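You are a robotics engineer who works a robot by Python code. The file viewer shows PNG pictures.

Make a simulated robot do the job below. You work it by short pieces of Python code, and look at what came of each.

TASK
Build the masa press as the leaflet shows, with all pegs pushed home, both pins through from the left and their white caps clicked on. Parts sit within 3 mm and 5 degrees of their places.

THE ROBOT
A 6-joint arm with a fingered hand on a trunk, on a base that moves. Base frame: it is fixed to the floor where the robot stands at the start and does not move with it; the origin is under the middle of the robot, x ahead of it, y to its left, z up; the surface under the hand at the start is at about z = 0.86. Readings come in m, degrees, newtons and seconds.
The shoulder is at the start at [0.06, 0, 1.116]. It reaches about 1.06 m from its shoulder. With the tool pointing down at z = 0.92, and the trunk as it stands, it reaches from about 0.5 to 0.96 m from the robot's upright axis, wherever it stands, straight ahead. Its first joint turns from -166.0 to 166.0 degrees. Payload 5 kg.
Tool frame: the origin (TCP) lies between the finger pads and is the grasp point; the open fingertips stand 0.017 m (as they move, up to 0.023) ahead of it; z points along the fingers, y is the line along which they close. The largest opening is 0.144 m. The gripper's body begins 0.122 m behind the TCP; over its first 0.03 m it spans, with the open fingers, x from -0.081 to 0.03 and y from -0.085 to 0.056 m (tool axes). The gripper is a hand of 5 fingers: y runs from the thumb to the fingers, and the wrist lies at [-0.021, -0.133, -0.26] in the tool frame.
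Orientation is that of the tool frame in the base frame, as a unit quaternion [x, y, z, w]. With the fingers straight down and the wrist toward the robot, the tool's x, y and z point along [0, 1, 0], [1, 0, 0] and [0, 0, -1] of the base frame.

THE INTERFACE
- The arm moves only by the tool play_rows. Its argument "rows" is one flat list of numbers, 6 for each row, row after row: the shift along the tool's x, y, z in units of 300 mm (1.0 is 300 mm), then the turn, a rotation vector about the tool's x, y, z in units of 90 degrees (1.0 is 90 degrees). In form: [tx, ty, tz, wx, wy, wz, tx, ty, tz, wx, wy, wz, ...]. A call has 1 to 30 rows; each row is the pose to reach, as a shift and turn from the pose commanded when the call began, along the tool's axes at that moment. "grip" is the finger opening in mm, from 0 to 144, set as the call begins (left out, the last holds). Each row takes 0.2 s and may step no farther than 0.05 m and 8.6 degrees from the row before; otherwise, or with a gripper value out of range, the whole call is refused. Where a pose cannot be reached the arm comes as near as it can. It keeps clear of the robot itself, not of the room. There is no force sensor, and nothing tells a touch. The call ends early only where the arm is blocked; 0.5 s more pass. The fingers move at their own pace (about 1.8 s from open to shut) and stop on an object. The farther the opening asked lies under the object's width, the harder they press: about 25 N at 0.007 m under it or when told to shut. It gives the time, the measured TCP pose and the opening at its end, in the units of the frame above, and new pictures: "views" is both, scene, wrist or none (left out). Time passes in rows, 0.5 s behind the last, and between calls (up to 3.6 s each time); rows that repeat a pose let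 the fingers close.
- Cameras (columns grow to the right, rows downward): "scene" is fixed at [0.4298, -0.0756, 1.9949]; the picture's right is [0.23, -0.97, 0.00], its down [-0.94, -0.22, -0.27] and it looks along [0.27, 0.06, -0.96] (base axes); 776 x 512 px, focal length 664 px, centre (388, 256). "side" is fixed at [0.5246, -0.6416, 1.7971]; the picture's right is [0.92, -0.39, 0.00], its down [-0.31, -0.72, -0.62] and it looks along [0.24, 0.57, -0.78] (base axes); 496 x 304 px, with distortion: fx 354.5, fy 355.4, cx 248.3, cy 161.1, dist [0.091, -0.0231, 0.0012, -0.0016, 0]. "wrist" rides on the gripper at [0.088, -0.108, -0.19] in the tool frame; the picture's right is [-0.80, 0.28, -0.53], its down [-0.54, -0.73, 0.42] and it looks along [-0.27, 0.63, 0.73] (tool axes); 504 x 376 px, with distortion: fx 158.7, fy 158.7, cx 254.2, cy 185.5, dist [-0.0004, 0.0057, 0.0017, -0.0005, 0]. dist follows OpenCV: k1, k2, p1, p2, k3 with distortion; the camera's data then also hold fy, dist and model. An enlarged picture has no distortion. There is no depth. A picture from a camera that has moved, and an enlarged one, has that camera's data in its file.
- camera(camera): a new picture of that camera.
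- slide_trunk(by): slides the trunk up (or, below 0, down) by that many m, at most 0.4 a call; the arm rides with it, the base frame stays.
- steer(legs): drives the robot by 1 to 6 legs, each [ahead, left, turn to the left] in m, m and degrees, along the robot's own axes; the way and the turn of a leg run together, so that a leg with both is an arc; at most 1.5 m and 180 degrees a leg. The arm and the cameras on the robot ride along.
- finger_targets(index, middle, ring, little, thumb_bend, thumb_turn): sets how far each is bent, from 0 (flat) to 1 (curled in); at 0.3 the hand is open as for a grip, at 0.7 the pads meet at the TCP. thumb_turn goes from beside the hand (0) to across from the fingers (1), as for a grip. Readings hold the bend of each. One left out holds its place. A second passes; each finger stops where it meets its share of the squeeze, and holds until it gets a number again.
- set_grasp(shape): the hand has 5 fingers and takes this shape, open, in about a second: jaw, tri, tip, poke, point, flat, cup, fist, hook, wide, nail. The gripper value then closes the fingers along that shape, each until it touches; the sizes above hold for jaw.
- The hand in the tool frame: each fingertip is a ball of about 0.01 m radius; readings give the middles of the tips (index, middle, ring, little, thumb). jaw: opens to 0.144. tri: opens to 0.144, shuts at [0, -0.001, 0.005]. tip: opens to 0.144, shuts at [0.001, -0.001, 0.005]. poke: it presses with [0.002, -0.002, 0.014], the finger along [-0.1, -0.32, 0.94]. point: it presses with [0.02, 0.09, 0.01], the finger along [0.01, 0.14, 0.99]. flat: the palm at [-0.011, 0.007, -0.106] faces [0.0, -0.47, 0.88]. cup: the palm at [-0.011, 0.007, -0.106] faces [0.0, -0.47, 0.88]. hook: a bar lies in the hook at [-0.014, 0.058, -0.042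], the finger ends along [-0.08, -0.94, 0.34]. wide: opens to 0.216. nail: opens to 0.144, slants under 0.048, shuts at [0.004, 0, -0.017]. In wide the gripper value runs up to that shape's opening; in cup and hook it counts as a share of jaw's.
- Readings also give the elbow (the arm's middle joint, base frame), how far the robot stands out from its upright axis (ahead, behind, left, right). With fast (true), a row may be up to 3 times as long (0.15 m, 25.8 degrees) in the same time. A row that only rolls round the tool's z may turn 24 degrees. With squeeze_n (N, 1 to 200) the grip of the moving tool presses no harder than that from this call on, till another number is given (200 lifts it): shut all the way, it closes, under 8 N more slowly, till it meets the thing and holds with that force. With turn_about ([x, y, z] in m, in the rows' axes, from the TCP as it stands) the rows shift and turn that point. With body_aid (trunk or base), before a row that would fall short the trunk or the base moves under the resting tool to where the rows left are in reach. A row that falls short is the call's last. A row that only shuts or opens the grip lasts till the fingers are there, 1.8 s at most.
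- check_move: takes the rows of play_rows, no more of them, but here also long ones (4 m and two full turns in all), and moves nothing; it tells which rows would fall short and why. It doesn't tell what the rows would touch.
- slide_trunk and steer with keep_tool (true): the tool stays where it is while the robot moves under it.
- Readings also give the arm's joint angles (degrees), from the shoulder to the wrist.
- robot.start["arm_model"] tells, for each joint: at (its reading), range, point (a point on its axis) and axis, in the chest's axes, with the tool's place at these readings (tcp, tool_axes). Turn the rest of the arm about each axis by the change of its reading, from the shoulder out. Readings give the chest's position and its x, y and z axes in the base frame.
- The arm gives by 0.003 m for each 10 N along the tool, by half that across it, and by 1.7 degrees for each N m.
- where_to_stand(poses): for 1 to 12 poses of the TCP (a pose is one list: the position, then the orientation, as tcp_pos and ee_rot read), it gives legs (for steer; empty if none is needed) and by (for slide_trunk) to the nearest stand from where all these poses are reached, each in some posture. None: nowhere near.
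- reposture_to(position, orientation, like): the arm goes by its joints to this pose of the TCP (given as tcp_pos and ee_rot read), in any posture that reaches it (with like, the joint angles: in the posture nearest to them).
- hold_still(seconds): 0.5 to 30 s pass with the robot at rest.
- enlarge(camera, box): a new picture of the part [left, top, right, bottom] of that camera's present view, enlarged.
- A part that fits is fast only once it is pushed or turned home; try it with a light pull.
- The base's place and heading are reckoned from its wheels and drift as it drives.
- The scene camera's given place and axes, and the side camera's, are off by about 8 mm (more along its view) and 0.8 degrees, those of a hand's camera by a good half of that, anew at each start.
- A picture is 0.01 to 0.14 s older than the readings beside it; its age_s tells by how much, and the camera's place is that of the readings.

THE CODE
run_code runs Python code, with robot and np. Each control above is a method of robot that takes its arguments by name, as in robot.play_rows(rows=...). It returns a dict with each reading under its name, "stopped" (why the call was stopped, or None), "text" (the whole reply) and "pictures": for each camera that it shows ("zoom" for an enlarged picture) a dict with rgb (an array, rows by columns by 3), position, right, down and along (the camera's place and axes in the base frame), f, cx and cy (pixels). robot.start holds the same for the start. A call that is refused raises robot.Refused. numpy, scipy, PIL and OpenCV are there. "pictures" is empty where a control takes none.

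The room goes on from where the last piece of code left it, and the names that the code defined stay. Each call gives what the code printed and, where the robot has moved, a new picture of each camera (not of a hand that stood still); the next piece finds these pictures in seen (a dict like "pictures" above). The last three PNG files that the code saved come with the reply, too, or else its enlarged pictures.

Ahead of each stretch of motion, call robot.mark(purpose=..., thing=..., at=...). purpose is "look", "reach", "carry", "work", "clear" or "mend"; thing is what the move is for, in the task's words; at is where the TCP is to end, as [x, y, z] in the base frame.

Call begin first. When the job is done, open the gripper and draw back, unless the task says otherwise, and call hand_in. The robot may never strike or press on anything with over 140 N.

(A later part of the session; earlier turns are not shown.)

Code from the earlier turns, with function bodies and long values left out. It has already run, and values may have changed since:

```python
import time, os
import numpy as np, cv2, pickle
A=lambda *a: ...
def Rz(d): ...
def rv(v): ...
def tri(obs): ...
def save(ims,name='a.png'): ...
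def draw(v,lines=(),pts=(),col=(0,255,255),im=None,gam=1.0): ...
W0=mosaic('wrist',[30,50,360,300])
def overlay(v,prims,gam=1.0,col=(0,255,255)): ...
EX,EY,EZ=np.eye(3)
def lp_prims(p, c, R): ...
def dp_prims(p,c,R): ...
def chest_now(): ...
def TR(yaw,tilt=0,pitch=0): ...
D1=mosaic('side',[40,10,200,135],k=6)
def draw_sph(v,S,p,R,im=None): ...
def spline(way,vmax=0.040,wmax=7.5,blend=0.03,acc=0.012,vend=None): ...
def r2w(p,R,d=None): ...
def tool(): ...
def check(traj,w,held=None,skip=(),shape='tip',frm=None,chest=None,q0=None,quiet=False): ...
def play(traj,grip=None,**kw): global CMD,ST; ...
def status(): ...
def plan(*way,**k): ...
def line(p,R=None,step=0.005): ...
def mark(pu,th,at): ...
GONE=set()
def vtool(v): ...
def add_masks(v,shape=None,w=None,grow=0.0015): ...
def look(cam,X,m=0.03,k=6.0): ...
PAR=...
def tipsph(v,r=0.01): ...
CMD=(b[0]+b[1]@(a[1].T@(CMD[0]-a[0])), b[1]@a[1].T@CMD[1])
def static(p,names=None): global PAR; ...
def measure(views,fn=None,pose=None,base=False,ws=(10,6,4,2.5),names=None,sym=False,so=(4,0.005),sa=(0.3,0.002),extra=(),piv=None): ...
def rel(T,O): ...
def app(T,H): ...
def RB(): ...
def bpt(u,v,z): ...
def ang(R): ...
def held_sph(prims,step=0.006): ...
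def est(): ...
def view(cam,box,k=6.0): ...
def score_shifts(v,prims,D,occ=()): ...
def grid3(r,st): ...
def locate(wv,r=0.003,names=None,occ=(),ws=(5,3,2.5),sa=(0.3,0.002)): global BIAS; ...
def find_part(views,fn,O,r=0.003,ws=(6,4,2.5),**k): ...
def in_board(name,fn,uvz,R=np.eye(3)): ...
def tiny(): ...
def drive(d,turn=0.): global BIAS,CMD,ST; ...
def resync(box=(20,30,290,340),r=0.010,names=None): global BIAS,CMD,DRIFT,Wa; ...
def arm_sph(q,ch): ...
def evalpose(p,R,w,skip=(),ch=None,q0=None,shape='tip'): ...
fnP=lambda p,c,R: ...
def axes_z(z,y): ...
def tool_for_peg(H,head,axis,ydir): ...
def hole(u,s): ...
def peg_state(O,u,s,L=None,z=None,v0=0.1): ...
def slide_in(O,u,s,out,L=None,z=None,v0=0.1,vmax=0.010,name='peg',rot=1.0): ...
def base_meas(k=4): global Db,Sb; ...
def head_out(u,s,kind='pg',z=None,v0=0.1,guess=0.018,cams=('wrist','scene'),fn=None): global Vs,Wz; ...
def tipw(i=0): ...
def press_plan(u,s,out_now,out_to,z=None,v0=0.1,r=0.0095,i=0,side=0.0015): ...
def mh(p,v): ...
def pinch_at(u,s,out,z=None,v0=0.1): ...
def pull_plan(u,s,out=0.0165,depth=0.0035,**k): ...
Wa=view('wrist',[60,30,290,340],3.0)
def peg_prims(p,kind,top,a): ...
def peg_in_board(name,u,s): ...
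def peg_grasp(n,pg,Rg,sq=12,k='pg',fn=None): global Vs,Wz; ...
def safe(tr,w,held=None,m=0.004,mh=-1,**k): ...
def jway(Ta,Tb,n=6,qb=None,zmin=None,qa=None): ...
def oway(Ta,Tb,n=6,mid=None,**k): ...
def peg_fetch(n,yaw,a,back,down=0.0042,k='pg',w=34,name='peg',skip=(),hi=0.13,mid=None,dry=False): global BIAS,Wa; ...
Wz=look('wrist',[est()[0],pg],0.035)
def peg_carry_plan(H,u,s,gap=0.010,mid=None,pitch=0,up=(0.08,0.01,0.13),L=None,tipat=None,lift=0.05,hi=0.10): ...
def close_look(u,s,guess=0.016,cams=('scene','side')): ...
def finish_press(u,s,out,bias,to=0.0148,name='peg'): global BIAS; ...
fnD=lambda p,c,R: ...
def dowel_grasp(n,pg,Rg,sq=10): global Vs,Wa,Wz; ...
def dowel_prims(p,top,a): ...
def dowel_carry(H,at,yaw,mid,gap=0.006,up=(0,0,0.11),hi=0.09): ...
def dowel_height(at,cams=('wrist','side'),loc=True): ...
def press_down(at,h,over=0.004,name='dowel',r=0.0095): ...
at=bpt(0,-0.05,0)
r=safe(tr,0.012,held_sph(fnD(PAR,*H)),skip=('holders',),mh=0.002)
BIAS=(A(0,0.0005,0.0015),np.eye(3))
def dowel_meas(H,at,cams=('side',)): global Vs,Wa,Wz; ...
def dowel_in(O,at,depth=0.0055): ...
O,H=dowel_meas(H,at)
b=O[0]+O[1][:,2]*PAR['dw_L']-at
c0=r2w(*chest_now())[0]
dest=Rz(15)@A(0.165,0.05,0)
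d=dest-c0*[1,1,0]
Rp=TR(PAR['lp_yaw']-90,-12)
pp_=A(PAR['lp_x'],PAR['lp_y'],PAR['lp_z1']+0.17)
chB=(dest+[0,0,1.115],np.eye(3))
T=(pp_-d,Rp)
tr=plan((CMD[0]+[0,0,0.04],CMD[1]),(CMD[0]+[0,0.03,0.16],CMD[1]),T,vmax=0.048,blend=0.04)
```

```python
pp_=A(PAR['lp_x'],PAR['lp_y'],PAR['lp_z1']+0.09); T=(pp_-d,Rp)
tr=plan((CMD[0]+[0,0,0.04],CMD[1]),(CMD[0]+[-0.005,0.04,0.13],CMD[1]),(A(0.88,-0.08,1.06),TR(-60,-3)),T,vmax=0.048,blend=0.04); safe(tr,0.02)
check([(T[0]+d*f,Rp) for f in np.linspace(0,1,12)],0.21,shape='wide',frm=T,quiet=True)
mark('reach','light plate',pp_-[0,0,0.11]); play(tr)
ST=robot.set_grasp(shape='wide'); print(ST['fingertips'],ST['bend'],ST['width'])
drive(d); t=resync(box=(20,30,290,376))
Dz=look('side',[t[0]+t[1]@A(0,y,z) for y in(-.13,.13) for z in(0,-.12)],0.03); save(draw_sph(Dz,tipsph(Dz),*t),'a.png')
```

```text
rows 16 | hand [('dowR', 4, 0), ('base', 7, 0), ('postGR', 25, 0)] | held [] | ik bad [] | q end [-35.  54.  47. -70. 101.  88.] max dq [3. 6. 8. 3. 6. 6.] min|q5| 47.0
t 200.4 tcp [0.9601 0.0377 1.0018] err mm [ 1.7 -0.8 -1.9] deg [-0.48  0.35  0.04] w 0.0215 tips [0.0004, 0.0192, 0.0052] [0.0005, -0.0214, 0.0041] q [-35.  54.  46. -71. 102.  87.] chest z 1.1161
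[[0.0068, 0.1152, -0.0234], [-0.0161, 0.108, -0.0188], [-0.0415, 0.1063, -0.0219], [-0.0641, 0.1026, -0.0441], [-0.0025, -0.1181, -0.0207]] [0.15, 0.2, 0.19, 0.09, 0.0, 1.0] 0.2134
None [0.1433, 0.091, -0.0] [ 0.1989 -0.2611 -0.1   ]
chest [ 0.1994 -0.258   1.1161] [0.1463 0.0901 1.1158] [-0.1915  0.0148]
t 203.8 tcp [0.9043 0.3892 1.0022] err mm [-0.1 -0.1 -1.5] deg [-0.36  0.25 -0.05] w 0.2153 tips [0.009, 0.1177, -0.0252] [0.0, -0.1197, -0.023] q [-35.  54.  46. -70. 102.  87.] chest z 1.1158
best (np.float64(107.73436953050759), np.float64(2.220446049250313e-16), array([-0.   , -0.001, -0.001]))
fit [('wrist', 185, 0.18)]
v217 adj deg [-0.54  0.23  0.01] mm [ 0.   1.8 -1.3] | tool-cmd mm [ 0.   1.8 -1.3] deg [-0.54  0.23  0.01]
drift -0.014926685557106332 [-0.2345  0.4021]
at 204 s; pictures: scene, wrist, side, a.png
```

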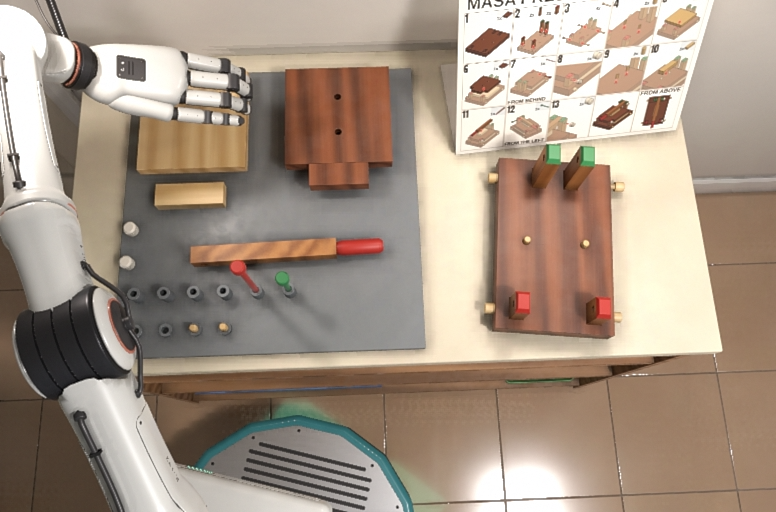

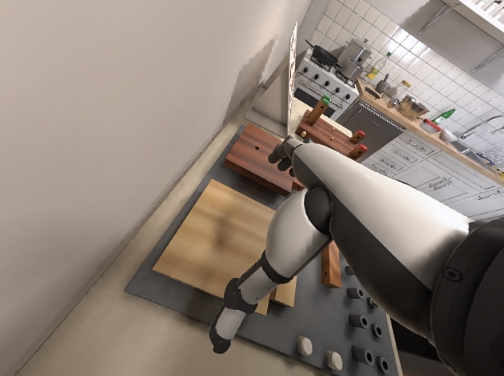

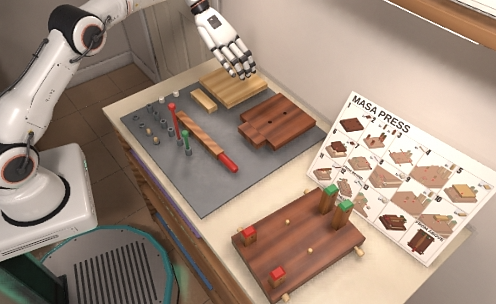

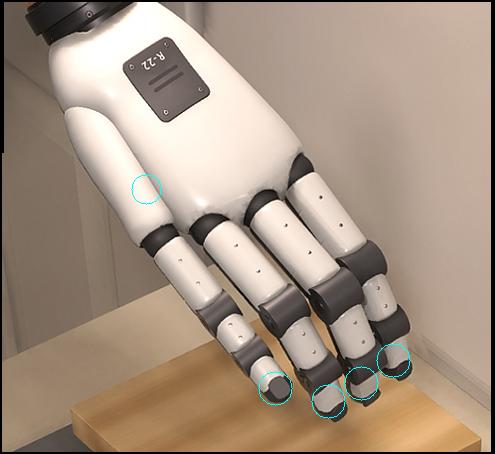

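```python
print(ST['fingertips'],ST['bend']); tp=[t[0]+t[1]@A(x) for x in ST['fingertips']]
Sf=look('scene',tp[:4]+[tp[0]+t[1]@A(0,-.06,-.07)],0.02); Df=look('side',tp[:4]+[tp[0]+t[1]@A(0,-.06,-.07)],0.02)
Wt=view('wrist',[190,220,310,370],4); Wf=look('wrist',tp[0],0.04)
cS=Sf.around(tp[1]+t[1]@A(0,-.02,-.02),0.065,560); cD=Df.around(tp[1]+t[1]@A(0,-.02,-.02),0.065,560)
save([draw_sph(v,tipsph(v),*t) for v in (cS,cD)],'a.png')
save([draw_sph(v,tipsph(v),*t,draw(v,gam=0.6)) for v in (Wt,Wf)],'b.png')
```

```text
[[0.009, 0.1177, -0.0252], [-0.0149, 0.1172, -0.0244], [-0.039, 0.1178, -0.0291], [-0.0661, 0.112, -0.0563], [0.0, -0.1197, -0.023]] [0.13, 0.15, 0.12, 0.0, 0.0, 1.0]
at 204 s; pictures: a.png, b.png
```

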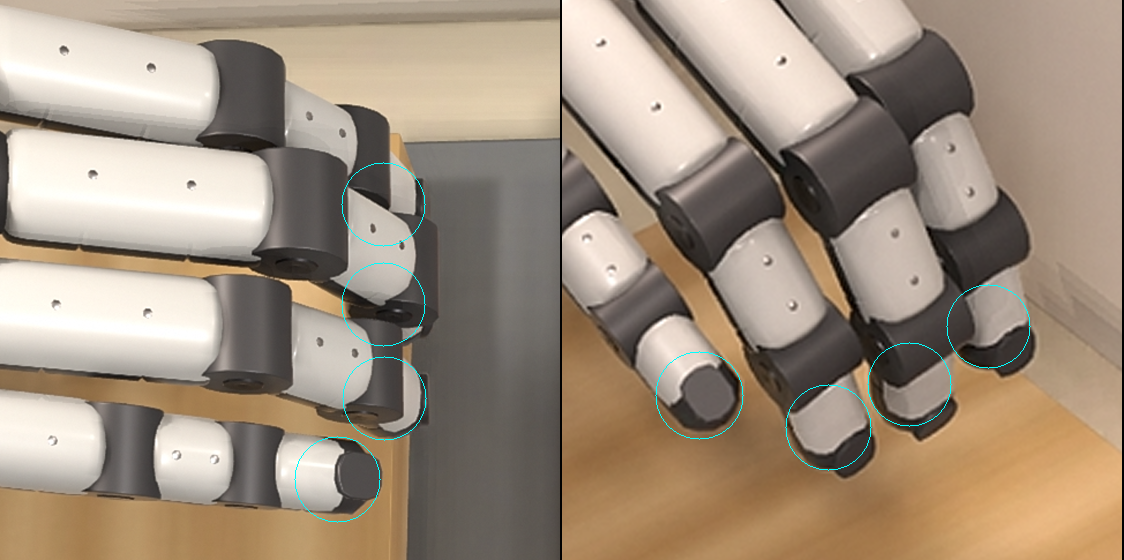

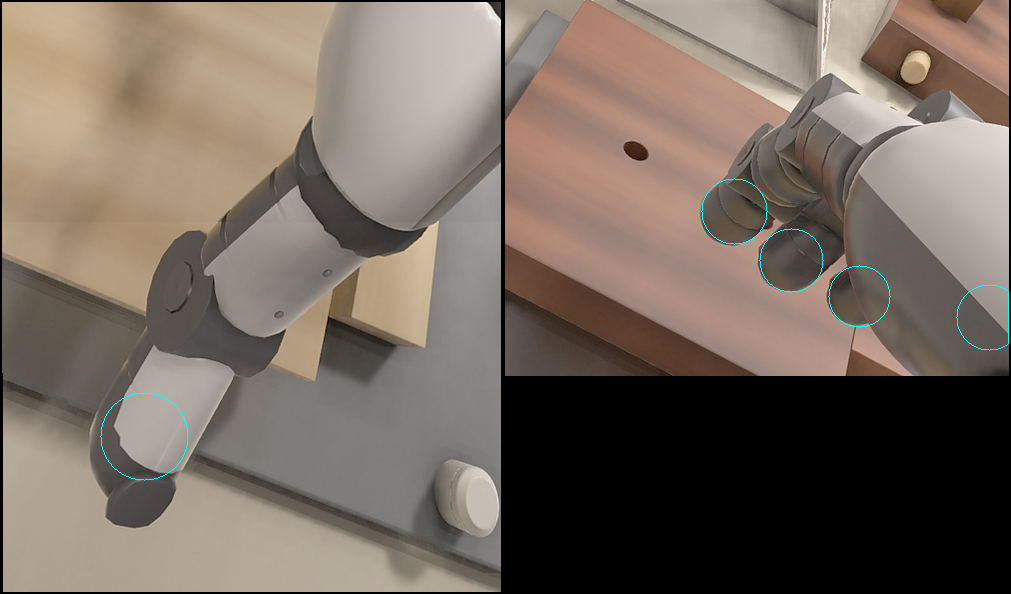

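```python
def intool(v,uv,x): return (v.onplane(uv,t[0]+t[1][:,0]*x,t[1][:,0])-t[0])@t[1]
print('mid DIP',intool(cS,(393,313),-0.025),'PIP',intool(cS,(297,263),-0.026)); print('ring DIP',intool(cS,(372,411),-0.049),'PIP',intool(cS,(236,383),-0.05))
print('tri mid PIP',(tri([(cS,(297,263)),(cD,(806-562,192))])[0]-t[0])@t[1],'ring DIP',(tri([(cS,(372,411)),(cD,(772-562,378))])[0]-t[0])@t[1],'ring PIP',(tri([(cS,(236,383)),(cD,(680-562,232))])[0]-t[0])@t[1])
print('thumb IP',intool(Wt,(178,287),0.011),'nail',intool(Wt,(135,527),0.0))
```

```text
mid DIP [-0.025   0.124  -0.0486] PIP [-0.026   0.1107 -0.0885]
ring DIP [-0.049   0.1193 -0.0521] PIP [-0.05    0.0947 -0.0797]
tri mid PIP [-0.026   0.1106 -0.0881] ring DIP [-0.0507  0.12   -0.0559] ring PIP [-0.0518  0.096  -0.0855]
thumb IP [ 0.011  -0.093  -0.0382] nail [ 0.     -0.1324 -0.0313]
at 204 s; pictures: none, as the robot has not moved
```

```python
t0=vtool(W0); print('thumb IP at 0.3',(W0.onplane(W0.around(t0[0]+t0[1]@W0.tool[2][4],0.025,330) and (0,0),t0[0],t0[1][:,0])) if False else '')
c=W0.around(t0[0]+t0[1]@W0.tool[2][4],0.025,330); print((c.onplane((492-332,68),t0[0]+t0[1][:,0]*0.011,t0[1][:,0])-t0[0])@t0[1])
ST=robot.finger_targets(index=0.08,middle=0.10,ring=0.07,little=0.0,thumb_bend=0.16); print(ST['text']); tiny()
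```

```text
thumb IP at 0.3 
[ 0.011  -0.0731 -0.008 ]
clock: 205.1
tcp_pos: [0.9046, 0.3906, 1.0023]
ee_rot: [0.986, 0.132, 0.101, -0.011]
width: 0.1921
shape: fingers
bend: [0.19, 0.21, 0.17, 0.0, 0.17, 1.0]
fingertips: [[0.013, 0.1083, -0.0134], [-0.0148, 0.1071, -0.0064], [-0.0433, 0.1101, -0.0152], [-0.0754, 0.1081, -0.0525], [-0.026, -0.0948, -0.0075]]
joint angles: [-34.6, 54.2, 0.0, 46.5, -70.5, 101.8, 87.4]
elbow: [0.4571, 0.265, 1.2913]
trunk travel left (down, up): [-0.525, 0.065]
robot x, y, heading: [0.1434, 0.091, -0.0]
stands out: [0.812, 0.319, 0.473, 0.319]
chest position: [0.1467, 0.0912, 1.1159]
chest axes: [[1.0, 0.0006, -0.0015], [-0.0006, 1.0, -0.0016], [0.0015, 0.0016, 1.0]]
at 205 s; pictures: scene, wrist, side
```

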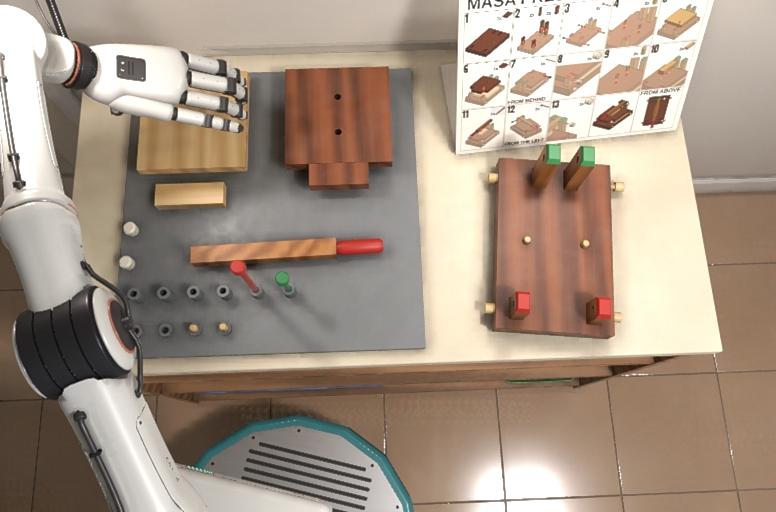

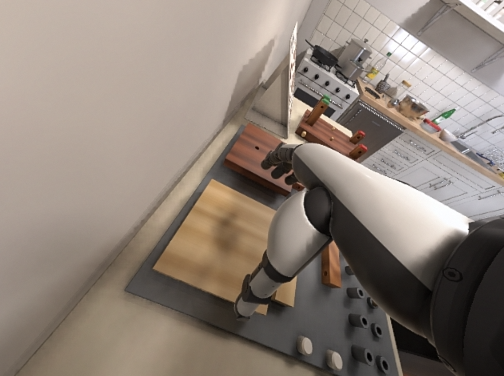

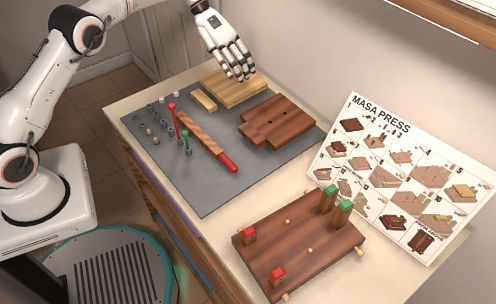

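```python
ST=robot.hold_still(seconds=0.5); print(ST['fingertips'],ST['bend'],ST['width'])
t=est(); tp=[t[0]+t[1]@A(x) for x in ST['fingertips']]
Sf=look('scene',tp[:4]+[tp[0]+t[1]@A(0,-.06,-.07)],0.02); Wt=view('wrist',[190,220,310,370],4)
save([draw_sph(v,tipsph(v),*t) for v in (Sf.around(tp[1]+t[1]@A(0,-.02,-.02),0.065,500),Wt)],'a.png')
```

```text
[[0.0131, 0.1128, -0.0135], [-0.015, 0.1103, -0.0044], [-0.0434, 0.1168, -0.0167], [-0.0746, 0.1072, -0.0522], [-0.026, -0.0935, -0.0056]] [0.16, 0.19, 0.13, 0.0, 0.12, 1.0] 0.1951
at 206 s; pictures: scene, wrist, side, a.png
```

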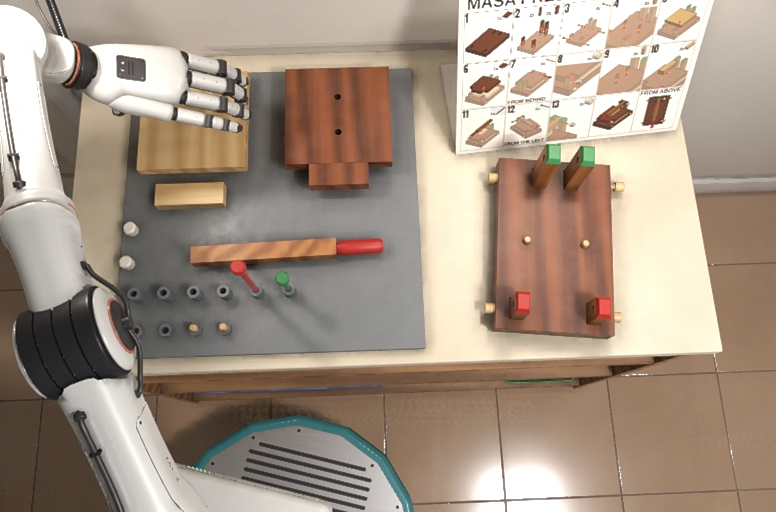

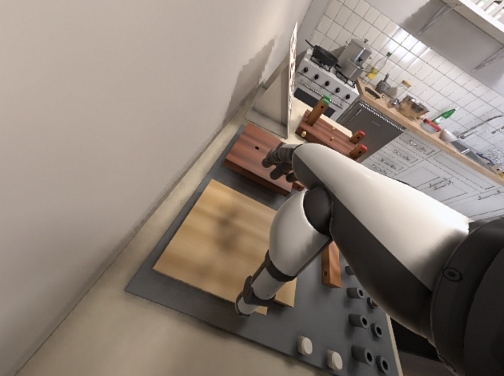

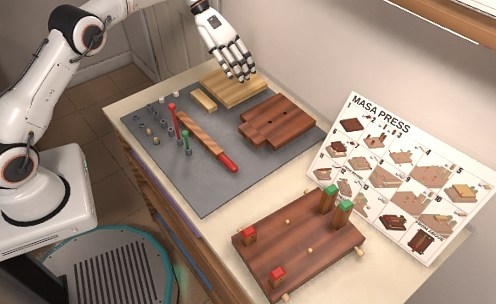

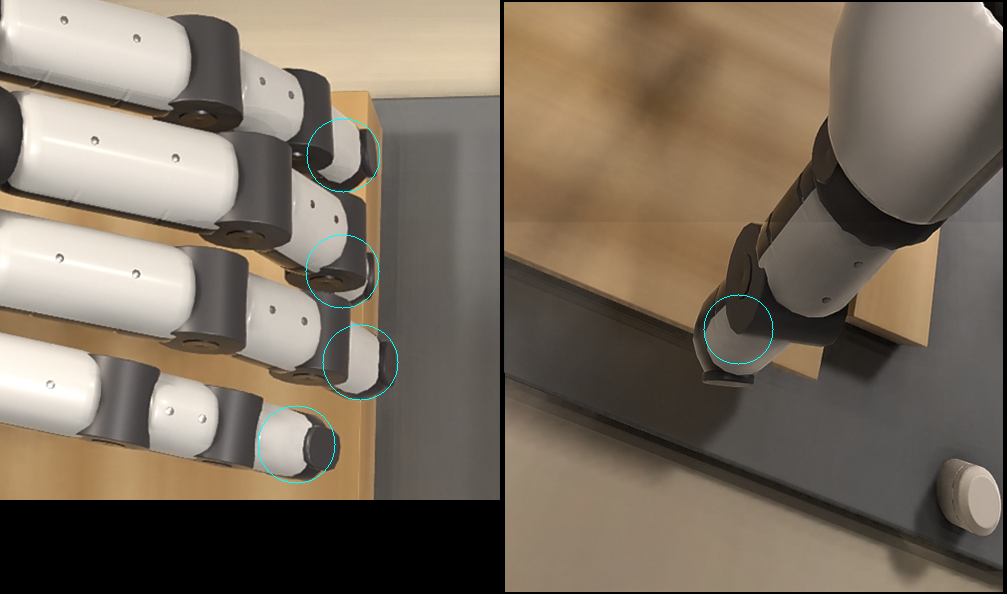

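```python
ST=robot.set_grasp(shape='wide')
def wide_pose(c,yaw,cx=0.0,clear=0.004,deep=0.008,tilt=-7,pitch=4):
    """c: middle of the plate's top; cx: where its weight lies along the plate"""
    R=TR(yaw-90,tilt,pitch); u=Rz(yaw)@EX; v=Rz(yaw)@EY
    return A(c)+u*(cx-0.008)-v*(0.095+0.0095+clear)-EZ*deep-R@A(-0.015,0.1175,-0.026),R
pg,Rg=wide_pose([PAR['lp_x'],PAR['lp_y'],PAR['lp_z1']],PAR['lp_yaw']); print(pg,evalpose(pg,Rg,0.21,shape='wide',skip=('lp',)))
mark('reach','light plate',pg); play(plan((pg-BIAS[0]+[0,0,0.03],Rg),vmax=0.03),grip=216)
Wa=view('wrist',[20,30,290,376],3.0); t=locate([Wa])
Rl=Rz(PAR['lp_yaw']); cl=A(PAR['lp_x'],PAR['lp_y'],PAR['lp_z1'])
print([np.round((t[0]+t[1]@A(x)-cl)@Rl*1000,1) for x in ST['fingertips']]); tiny()
```

```text
[0.9119 0.4017 0.89  ] [-33  66  38 -64  98  87] ok hand mat 18 arm rpin 142
t 207.9 tcp [0.9117 0.4011 0.9189] err mm [-0.3 -0.6 -2.4] deg [-0.78  0.24 -0.1 ] w 0.2157 tips [0.0081, 0.1183, -0.0249] [-0.0002, -0.1197, -0.0235] q [-33.  65.  36. -66. 103.  83.] chest z 1.1159
fit [('wrist', 134, 0.28)]
v225 adj deg [-0.26  0.01 -0.15] mm [-1.  -0.3 -0.6] | tool-cmd mm [-1.  -0.3 -2. ] deg [-0.8   0.24 -0.15]
[array([  13.8, -109.2,   24.5]), array([  -9.3, -108.9,   20.9]), array([ -33.6, -110.1,   23.3]), array([ -63.9, -104.5,   47.9]), array([  6.5, 128.5,  35.8])]
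at 208 s; pictures: scene, wrist, side
```

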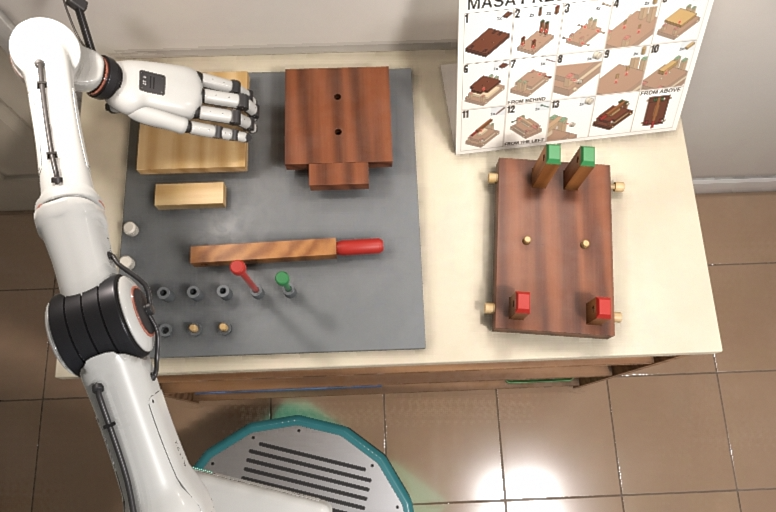

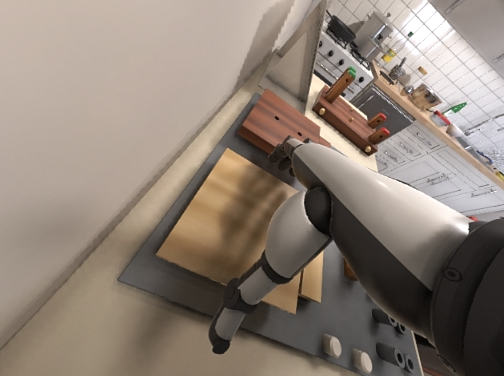

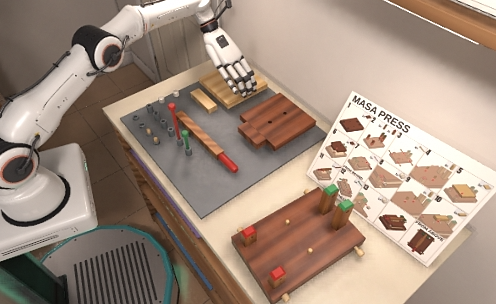

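```python
fnLP=lambda p,c,R:lp_prims(p,c,R); fnDP=lambda p,c,R:dp_prims(p,c,R)
play(plan((CMD[0]+[0,0,-0.031]+Rl[:,1]*0.001,CMD[1]),vmax=0.012)); play([CMD],grip=170,squeeze_n=200)
GONE.add('lp')
def plate_meas(fn,O,r=0.004,loc=True,so=(2,0.004),wide_search=False,names=None):
    global Wa,Vs
    cs=[O[0]+O[1]@A(a,b,0) for a in(-.11,.095) for b in(-.095,.095)]
    Wa=view('wrist',[60,60,330,330],3.5); Vs=[look('scene',cs,0.03,k=4),look('side',cs,0.03,k=5)]
    if loc: locate([Wa],occ=fn(PAR,*O))
    if wide_search:
        a=np.arange(-0.016,0.0161,0.001); D=np.stack(np.meshgrid(a,a,[0]),-1).reshape(-1,3); best=None
        for dy in np.arange(-3,3.1,0.5):
            s=sum(score_shifts(v,fn(PAR,O[0],Rz(dy)@O[1]),D) for v in [Wa]+Vs)
            if best is None or s.max()>best[0]: best=(s.max(),(O[0]+D[s.argmax()],Rz(dy)@O[1]))
        O=best[1]
    O=find_part([Wa]+Vs,fn,O,r=r,ws=(8,5,3,2.5),so=so,names=names); pr=static(PAR)+fn(PAR,*O)
    save([overlay(v.around(O[0],0.14,430),pr,0.8) for v in [Wa]+Vs],'a.png'); return O
O=plate_meas(fnLP,(cl,Rl),wide_search=True); t=vtool(Wa); H=rel(t,O); print('moved',(O[0]-cl)@Rl*1000,ang(O[1]@Rl.T))
print(ST['fingertips'],ST['bend']); print([np.round((t[0]+t[1]@A(x)-O[0])@O[1]*1000,1) for x in ST['fingertips']])
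Wt=view('wrist',[190,220,310,370],4); Wt.adj=Wa.adj; save(draw_sph(Wt,tipsph(Wt),*t,draw(Wt,gam=0.7)),'b.png')
```

```text
t 208.9 tcp [0.9103 0.4029 0.888 ] err mm [-1.4  0.2 -2.3] deg [-0.22  0.43 -0.18] w 0.2157 tips [0.0081, 0.1183, -0.0249] [-0.0002, -0.1197, -0.0235] q [-33.  67.  37. -64. 100.  86.] chest z 1.1159
t 210.0 tcp [0.912  0.4005 0.8909] err mm [ 0.3 -2.2  0.6] deg [-0.6   0.61 -0.07] w 0.1987 tips [0.0073, 0.1087, -0.0161] [0.0008, -0.1107, -0.017] q [-33.  67.  37. -65. 100.  86.] chest z 1.1159
fit [('wrist', 176, 0.28)]
v226 adj deg [0.13 0.3  0.14] mm [ 0.4 -0.8  1.7] | tool-cmd mm [-0.6 -1.1 -0.2] deg [-0.67  0.54 -0.01]
fit [('wrist', 247, 0.24), ('scene', 155, 0.14), ('side', 191, 0.11)]
v226 adj deg [0.12 0.27 0.14] mm [ 0.4 -0.8  1.7] | tool-cmd mm [-0.7 -1.1 -0.3] deg [-0.67  0.51 -0.  ]
part d: deg [-0.02 -0.02  0.01] mm [-0.1 -0.3  0.4] sd [0.11 0.08 0.03] [0.07 0.07 0.15]
moved [ 0.4629  5.7842 -0.2662] [-0.02 -0.02  0.01]
[[0.0073, 0.1087, -0.0161], [-0.0151, 0.1092, -0.0153], [-0.0395, 0.1079, -0.0185], [-0.0624, 0.1007, -0.0437], [0.0008, -0.1107, -0.017]] [0.19, 0.19, 0.18, 0.09, 0.0, 1.0]
[array([  14. , -104.8,  -13.3]), array([  -8.1, -105.1,  -16.6]), array([ -32.8, -103.8,  -16. ]), array([-58.3, -97.9,   6.9]), array([  7.7, 114.2,   0.3])]
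at 210 s; pictures: scene, wrist, side, a.png, b.png
```

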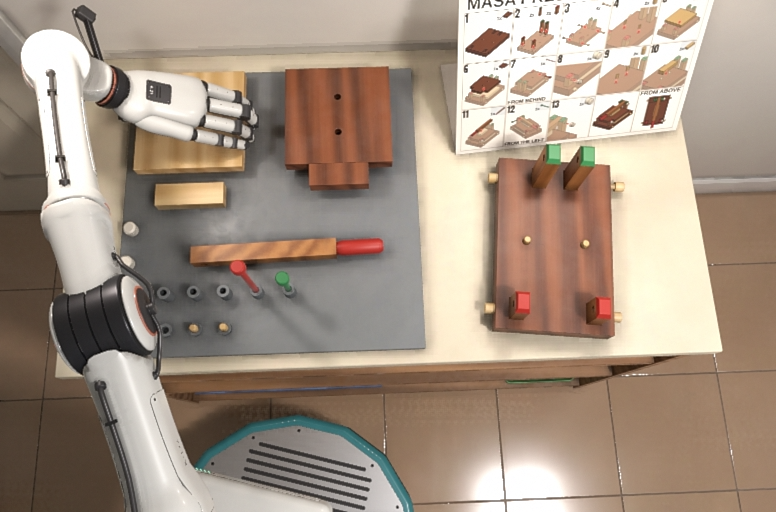

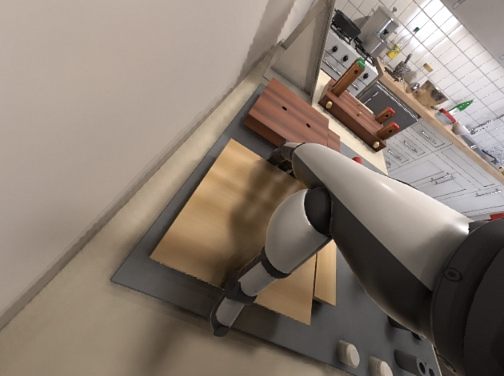

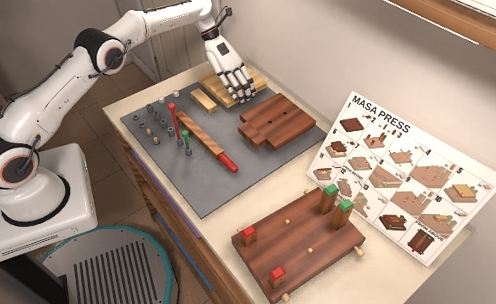

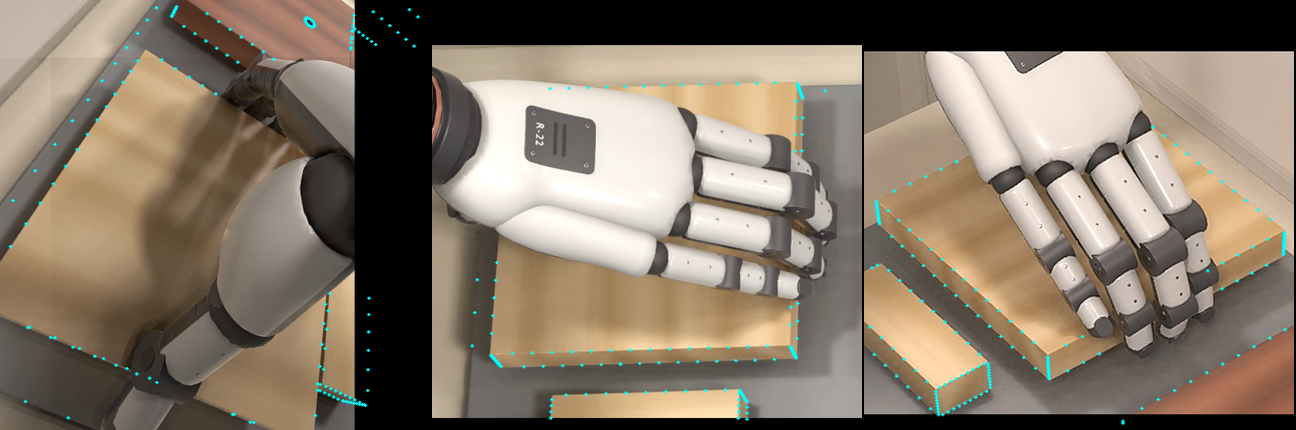

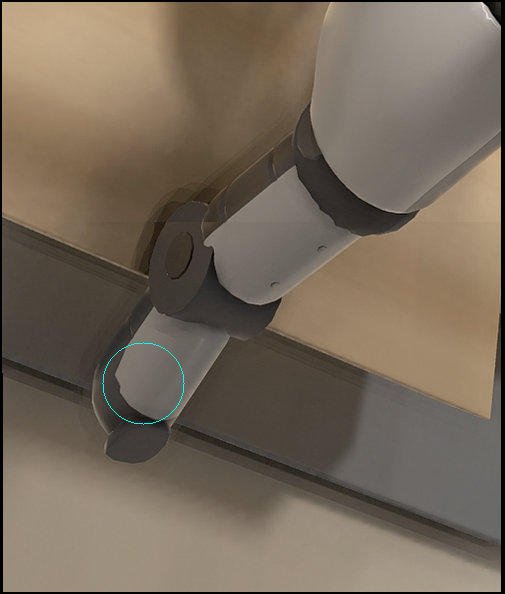

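```python
def hub(v,uv,x,tt): return (v.onplane(uv,tt[0]+tt[1][:,0]*x,tt[1][:,0])-tt[0])@tt[1]
for dl in (0.008,0.011,0.014):
    for nm,uv,tip in (('wide216',(178,287),A(0,-0.1197,-0.023)),('now',(180,255),A(0.0008,-0.1107,-0.017)),('fingers',(237,282),A(-0.026,-0.0935,-0.0056))):
        h=hub(Wt,uv,tip[0]+dl,t); dd=tip-h; print(dl,nm,h,'len %.1f ang %.0f'%(np.hypot(dd[1],dd[2])*1e3,np.degrees(np.arctan2(-dd[1],dd[2]))))
    h=hub(D1,(390,627),-dl,t0); dd=A(0,-0.0825,0.0033)-h; print(dl,'open144',h,'len %.1f ang %.0f'%(np.hypot(dd[1],dd[2])*1e3,np.degrees(np.arctan2(-dd[1],dd[2]))))
```

```text
0.008 wide216 [ 0.008  -0.0915 -0.0332] len 30.0 ang 70
0.008 now [ 0.0088 -0.085  -0.0301] len 28.9 ang 63
0.008 fingers [-0.018  -0.0831 -0.0143] len 13.6 ang 50
0.008 open144 [-0.008  -0.0729 -0.0269] len 31.7 ang 18
0.011 wide216 [ 0.011  -0.0921 -0.0394] len 32.1 ang 59
0.011 now [ 0.0118 -0.0858 -0.0365] len 31.6 ang 52
0.011 fingers [-0.015  -0.0838 -0.0195] len 17.0 ang 35
0.011 open144 [-0.011  -0.0727 -0.0295] len 34.2 ang 17
0.014 wide216 [ 0.014  -0.0926 -0.0455] len 35.2 ang 50
0.014 now [ 0.0148 -0.0866 -0.0429] len 35.4 ang 43
0.014 fingers [-0.012  -0.0844 -0.0247] len 21.2 ang 25
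0.014 open144 [-0.014  -0.0724 -0.0321] len 36.8 ang 16
at 210 s; pictures: none, as the robot has not moved
```

```python
mark('mend','light plate',CMD[0]); play([CMD],grip=216)
cl2=O[0].copy(); BIAS=(A(-0.001,-0.0005,-0.002),BIAS[1])
tm=est()[0]+est()[1]@A(-0.015,0.1178,-0.026); want=cl2+Rl@A(0.004,-0.095-0.0105,-0.009); print(want-tm)
play(line(CMD[0]+want-tm,step=0.006)); print(ST['fingertips'])
ST=robot.finger_targets(thumb_bend=0.45); print(ST['fingertips'],ST['bend']); status()
O=plate_meas(fnLP,(cl2,Rl),wide_search=True); t=vtool(Wa); H=rel(t,O); print('moved',(O[0]-cl2)@Rl*1000,ang(O[1]@Rl.T))
print([np.round((t[0]+t[1]@A(x)-O[0])@O[1]*1000,1) for x in ST['fingertips']])
Wt=view('wrist',[190,220,310,370],4); Wt.adj=Wa.adj; save(draw_sph(Wt,tipsph(Wt),*t,draw(Wt,gam=0.7)),'b.png')
```

```text
t 211.4 tcp [0.9107 0.4033 0.8876] err mm [-1.   0.6 -2.7] deg [-0.35  0.53 -0.18] w 0.2156 tips [0.009, 0.1168, -0.0252] [-0.0009, -0.1196, -0.0219] q [-33.  67.  38. -64. 100.  86.] chest z 1.1158
[ 0.0108  0.0114 -0.0008]
t 212.3 tcp [0.921  0.4134 0.8882] err mm [-1.5 -0.7 -1.2] deg [-0.36  0.65 -0.29] w 0.2157 tips [0.0088, 0.118, -0.0253] [-0.0009, -0.1196, -0.0219] q [-33.  75.  23. -68. 108.  79.] chest z 1.1159
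[[0.0088, 0.118, -0.0253], [-0.0145, 0.1175, -0.0245], [-0.0389, 0.1188, -0.0298], [-0.0658, 0.1124, -0.0583], [-0.0009, -0.1196, -0.0219]]
[[0.0083, 0.1199, -0.0271], [-0.0155, 0.1213, -0.025], [-0.0391, 0.1216, -0.0325], [-0.0658, 0.1124, -0.0583], [-0.0261, -0.096, -0.0074]] [0.12, 0.14, 0.1, 0.0, 0.16, 1.0]
t 213.4 tcp [0.9216 0.4128 0.8895] err mm [-0.9 -1.3  0.1] deg [-0.01  0.58 -0.27] w 0.204 tips [0.0083, 0.1199, -0.0271] [-0.0261, -0.096, -0.0074] q [-33.  75.  23. -67. 108.  79.] chest z 1.1159
fit [('wrist', 122, 0.27)]
v230 adj deg [ 0.46 -0.13 -0.16] mm [0.5 1.1 1.9] | tool-cmd mm [-0.5  0.6 -0.1] deg [-0.2   0.41 -0.17]
fit [('wrist', 220, 0.24), ('scene', 127, 0.22), ('side', 182, 0.19)]
v230 adj deg [ 0.47 -0.05 -0.08] mm [-0.   1.2  2.2] | tool-cmd mm [-1.   0.7  0.2] deg [-0.2   0.49 -0.09]
part d: deg [-1.04 -0.23  0.16] mm [-0.7  0.  -0.3] sd [0.13 0.09 0.03] [0.09 0.11 0.21]
moved [-3.9535 -3.0549  0.3668] [-1.04 -0.21  2.66]
[array([  26.2, -105. ,   -6.5]), array([   2.8, -104.9,  -11.4]), array([ -21.5, -104.4,   -6.7]), array([-50.6, -95.8,  16.7]), array([  4.8, 113.4, -11.1])]
at 213 s; pictures: scene, wrist, side, a.png, b.png
```

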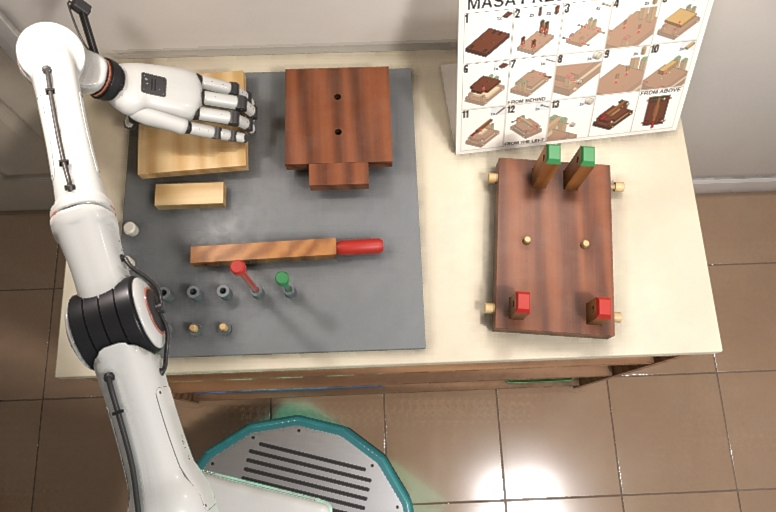

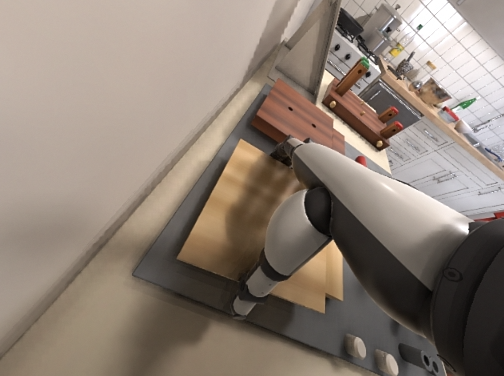

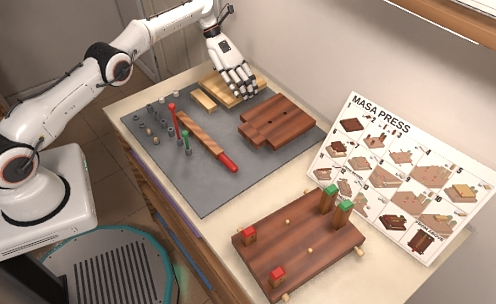

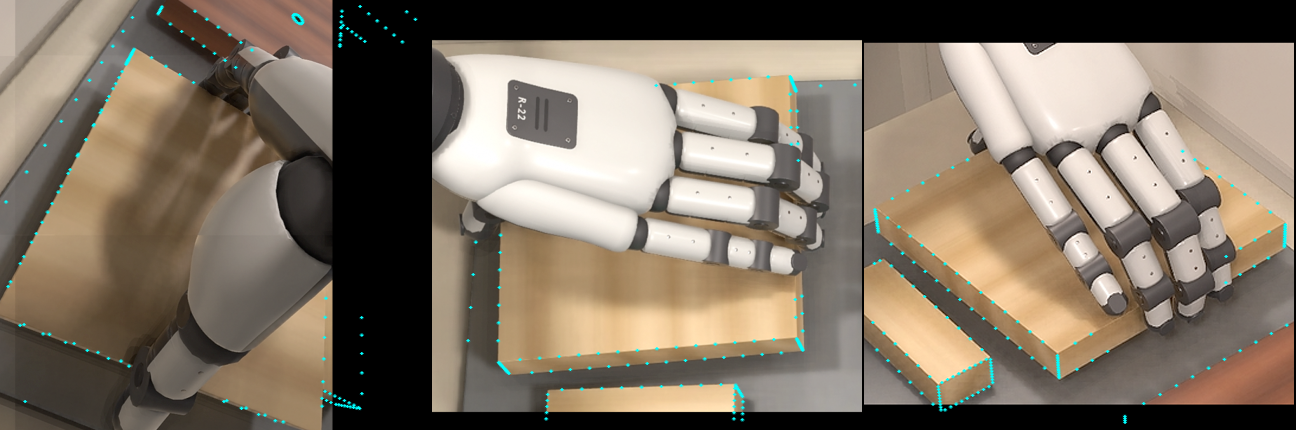

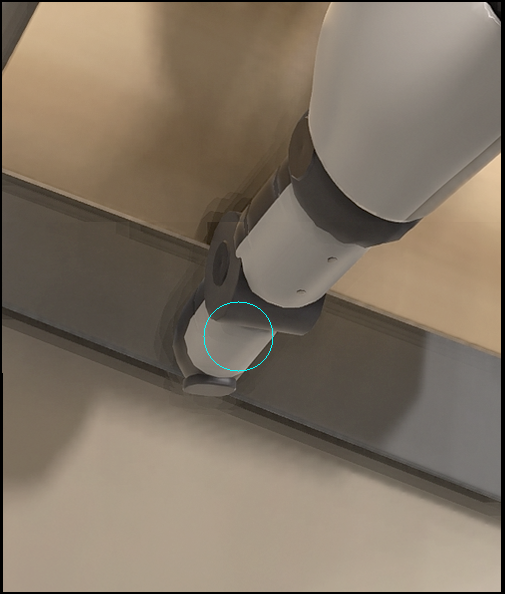

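```python
mark('carry','light plate',CMD[0]+[0,0,0.015]); play(plan((CMD[0]+[-0.004,0,0.016],CMD[1]),vmax=0.006,acc=0.003)); print(ST['fingertips'],ST['bend'])
def tips_in(O,t): print('tips in part',[np.round((t[0]+t[1]@A(x)-O[0])@O[1]*1000,1).tolist() for x in ST['fingertips']])
O=plate_meas(fnLP,app(tool(),H),r=0.006); t=vtool(Wa); H1=rel(t,O); print('in hand shift',(H1[0]-H[0])*1000,ang(H1[1]@H[1].T),'height',(O[0][2]-PAR['lp_z1'])*1000,ang(O[1]@Rl.T)); tips_in(O,t)
```

```text
t 214.9 tcp [0.9176 0.4151 0.9036] err mm [-0.9  1.  -1.8] deg [-0.03  0.69 -0.04] w 0.1932 tips [0.0091, 0.1165, -0.0261] [-0.0285, -0.0847, -0.0034] q [-34.  72.  26. -67. 108.  79.] chest z 1.1158
[[0.0091, 0.1165, -0.0261], [-0.0156, 0.12, -0.0252], [-0.0408, 0.1203, -0.0304], [-0.0658, 0.1124, -0.0583], [-0.0285, -0.0847, -0.0034]] [0.13, 0.14, 0.11, 0.0, 0.25, 1.0]
fit [('wrist', 168, 0.27)]
v234 adj deg [-0.01  0.06  0.08] mm [ 0.3  0.  -1.9] | tool-cmd mm [-0.2  0.7 -2. ] deg [-0.21  0.47 -0.09]
coarse [ 0. -1. -3.]
fit [('wrist', 240, 0.24), ('scene', 132, 0.15), ('side', 175, 0.1)]
v234 adj deg [0.01 0.1  0.09] mm [ 0.2  0.  -1.8] | tool-cmd mm [-0.3  0.7 -1.9] deg [-0.2   0.51 -0.08]
part d: deg [-5.87 -1.82  0.29] mm [-0.7  1.2 -7.7] sd [0.11 0.09 0.03] [0.08 0.09 0.18]
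in hand shift [-2.1972 -0.0812 10.5482] [-5.86  0.1  -0.99] height 3.379803436553197 [-6.78 -1.7   2.99]
tips in part [[27.7, -102.7, -7.0], [3.1, -104.1, -11.2], [-22.5, -103.4, -8.9], [-50.3, -98.9, 17.1], [3.9, 101.6, 4.9]]
at 215 s; pictures: scene, wrist, side, a.png
```

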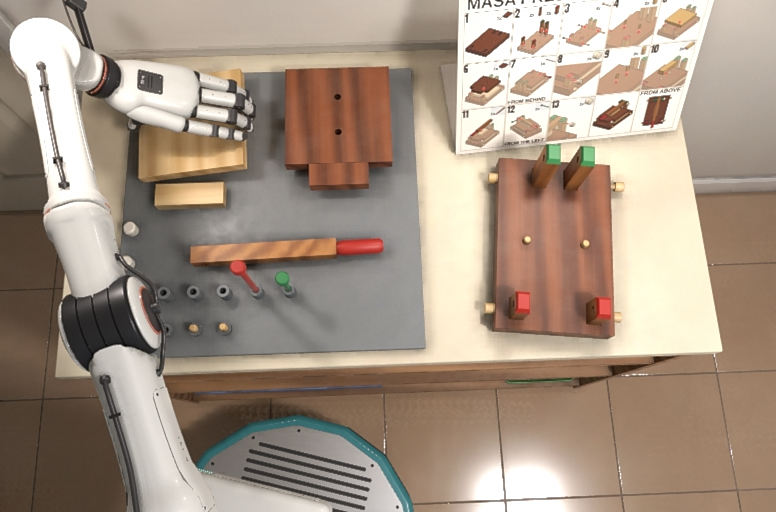

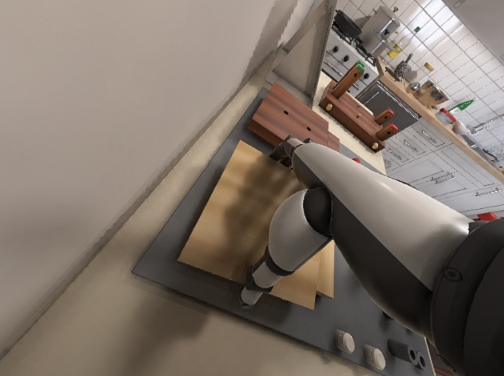

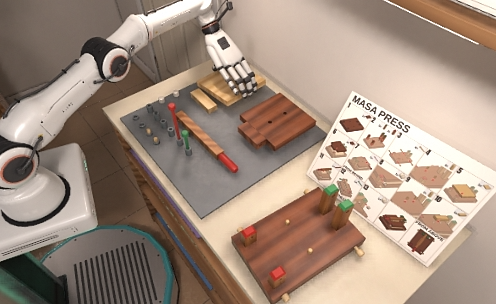

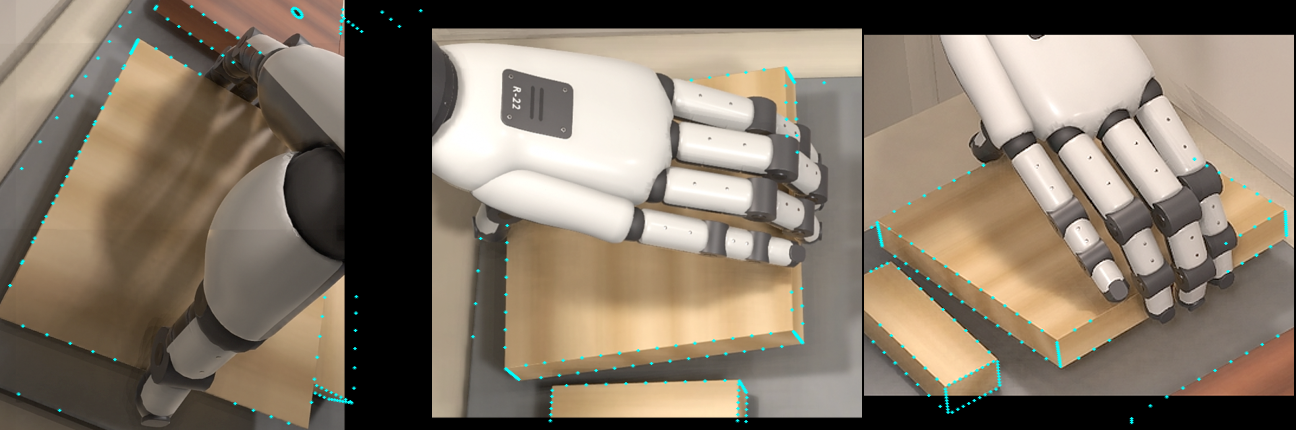

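```python
mark('mend','light plate',CMD[0]+[0.004,0,-0.016]); play(plan((CMD[0]+[0.004,0,-0.016],CMD[1]),vmax=0.006,acc=0.003)); print(ST['fingertips'],ST['bend'])
ST=robot.finger_targets(thumb_bend=0.0); print(ST['fingertips'],ST['bend']); ST=robot.hold_still(seconds=0.7); print(ST['fingertips'],ST['bend'],ST['shape'])
O=plate_meas(fnLP,(cl2+Rl@A(-0.005,-0.002,0),Rz(3)@Rl),wide_search=True); t=vtool(Wa); print('moved',(O[0]-cl)@Rl*1000,ang(O[1]@Rl.T)); tips_in(O,t)
Wt=view('wrist',[190,220,310,370],4); Wt.adj=Wa.adj; save(draw_sph(Wt,tipsph(Wt),*t,draw(Wt,gam=0.7)),'b.png')
```

```text
t 216.5 tcp [0.9195 0.4137 0.896 ] err mm [-3.  -0.4  6.6] deg [ 0.24  1.3  -0.11] w 0.1942 tips [0.0091, 0.1165, -0.0261] [-0.031, -0.087, -0.0046] q [-33.  75.  21. -68. 110.  77.] chest z 1.1161
[[0.0091, 0.1165, -0.0261], [-0.0162, 0.1187, -0.0228], [-0.039, 0.1198, -0.0303], [-0.0658, 0.1144, -0.0602], [-0.031, -0.087, -0.0046]] [0.13, 0.15, 0.11, 0.0, 0.2, 1.0]
[[0.0091, 0.1165, -0.0261], [-0.016, 0.12, -0.0242], [-0.0392, 0.1207, -0.0315], [-0.0667, 0.1152, -0.0605], [-0.0359, -0.0983, -0.0129]] [0.13, 0.14, 0.1, 0.0, 0.15, 1.0]
[[0.0094, 0.1189, -0.0261], [-0.016, 0.12, -0.0242], [-0.04, 0.1229, -0.0322], [-0.0667, 0.1152, -0.0605], [-0.0371, -0.096, -0.0134]] [0.13, 0.14, 0.1, 0.0, 0.16, 1.0] fingers
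fit [('wrist', 120, 0.25)]
v237 adj deg [ 0.09  0.03 -0.19] mm [-0.9 -1.5  2.6] | tool-cmd mm [-1.1 -0.8  0.6] deg [-0.12  0.5  -0.28]
fit [('wrist', 211, 0.3), ('scene', 158, 0.14), ('side', 188, 0.12)]
v237 adj deg [ 0.14  0.09 -0.22] mm [-0.8 -1.3  2.9] | tool-cmd mm [-1.  -0.6  1. ] deg [-0.07  0.56 -0.31]
part d: deg [-1.41 -0.42 -0.13] mm [ 0.1  0.3 -0.5] sd [0.13 0.09 0.03] [0.09 0.11 0.21]
moved [-10.2312   1.4619   0.5407] [-1.43 -0.36  4.37]
tips in part [[30.3, -105.3, -8.0], [5.3, -103.8, -12.8], [-19.7, -105.2, -7.8], [-48.8, -97.5, 17.9], [3.4, 113.3, -4.9]]
at 219 s; pictures: scene, wrist, side, a.png, b.png
```

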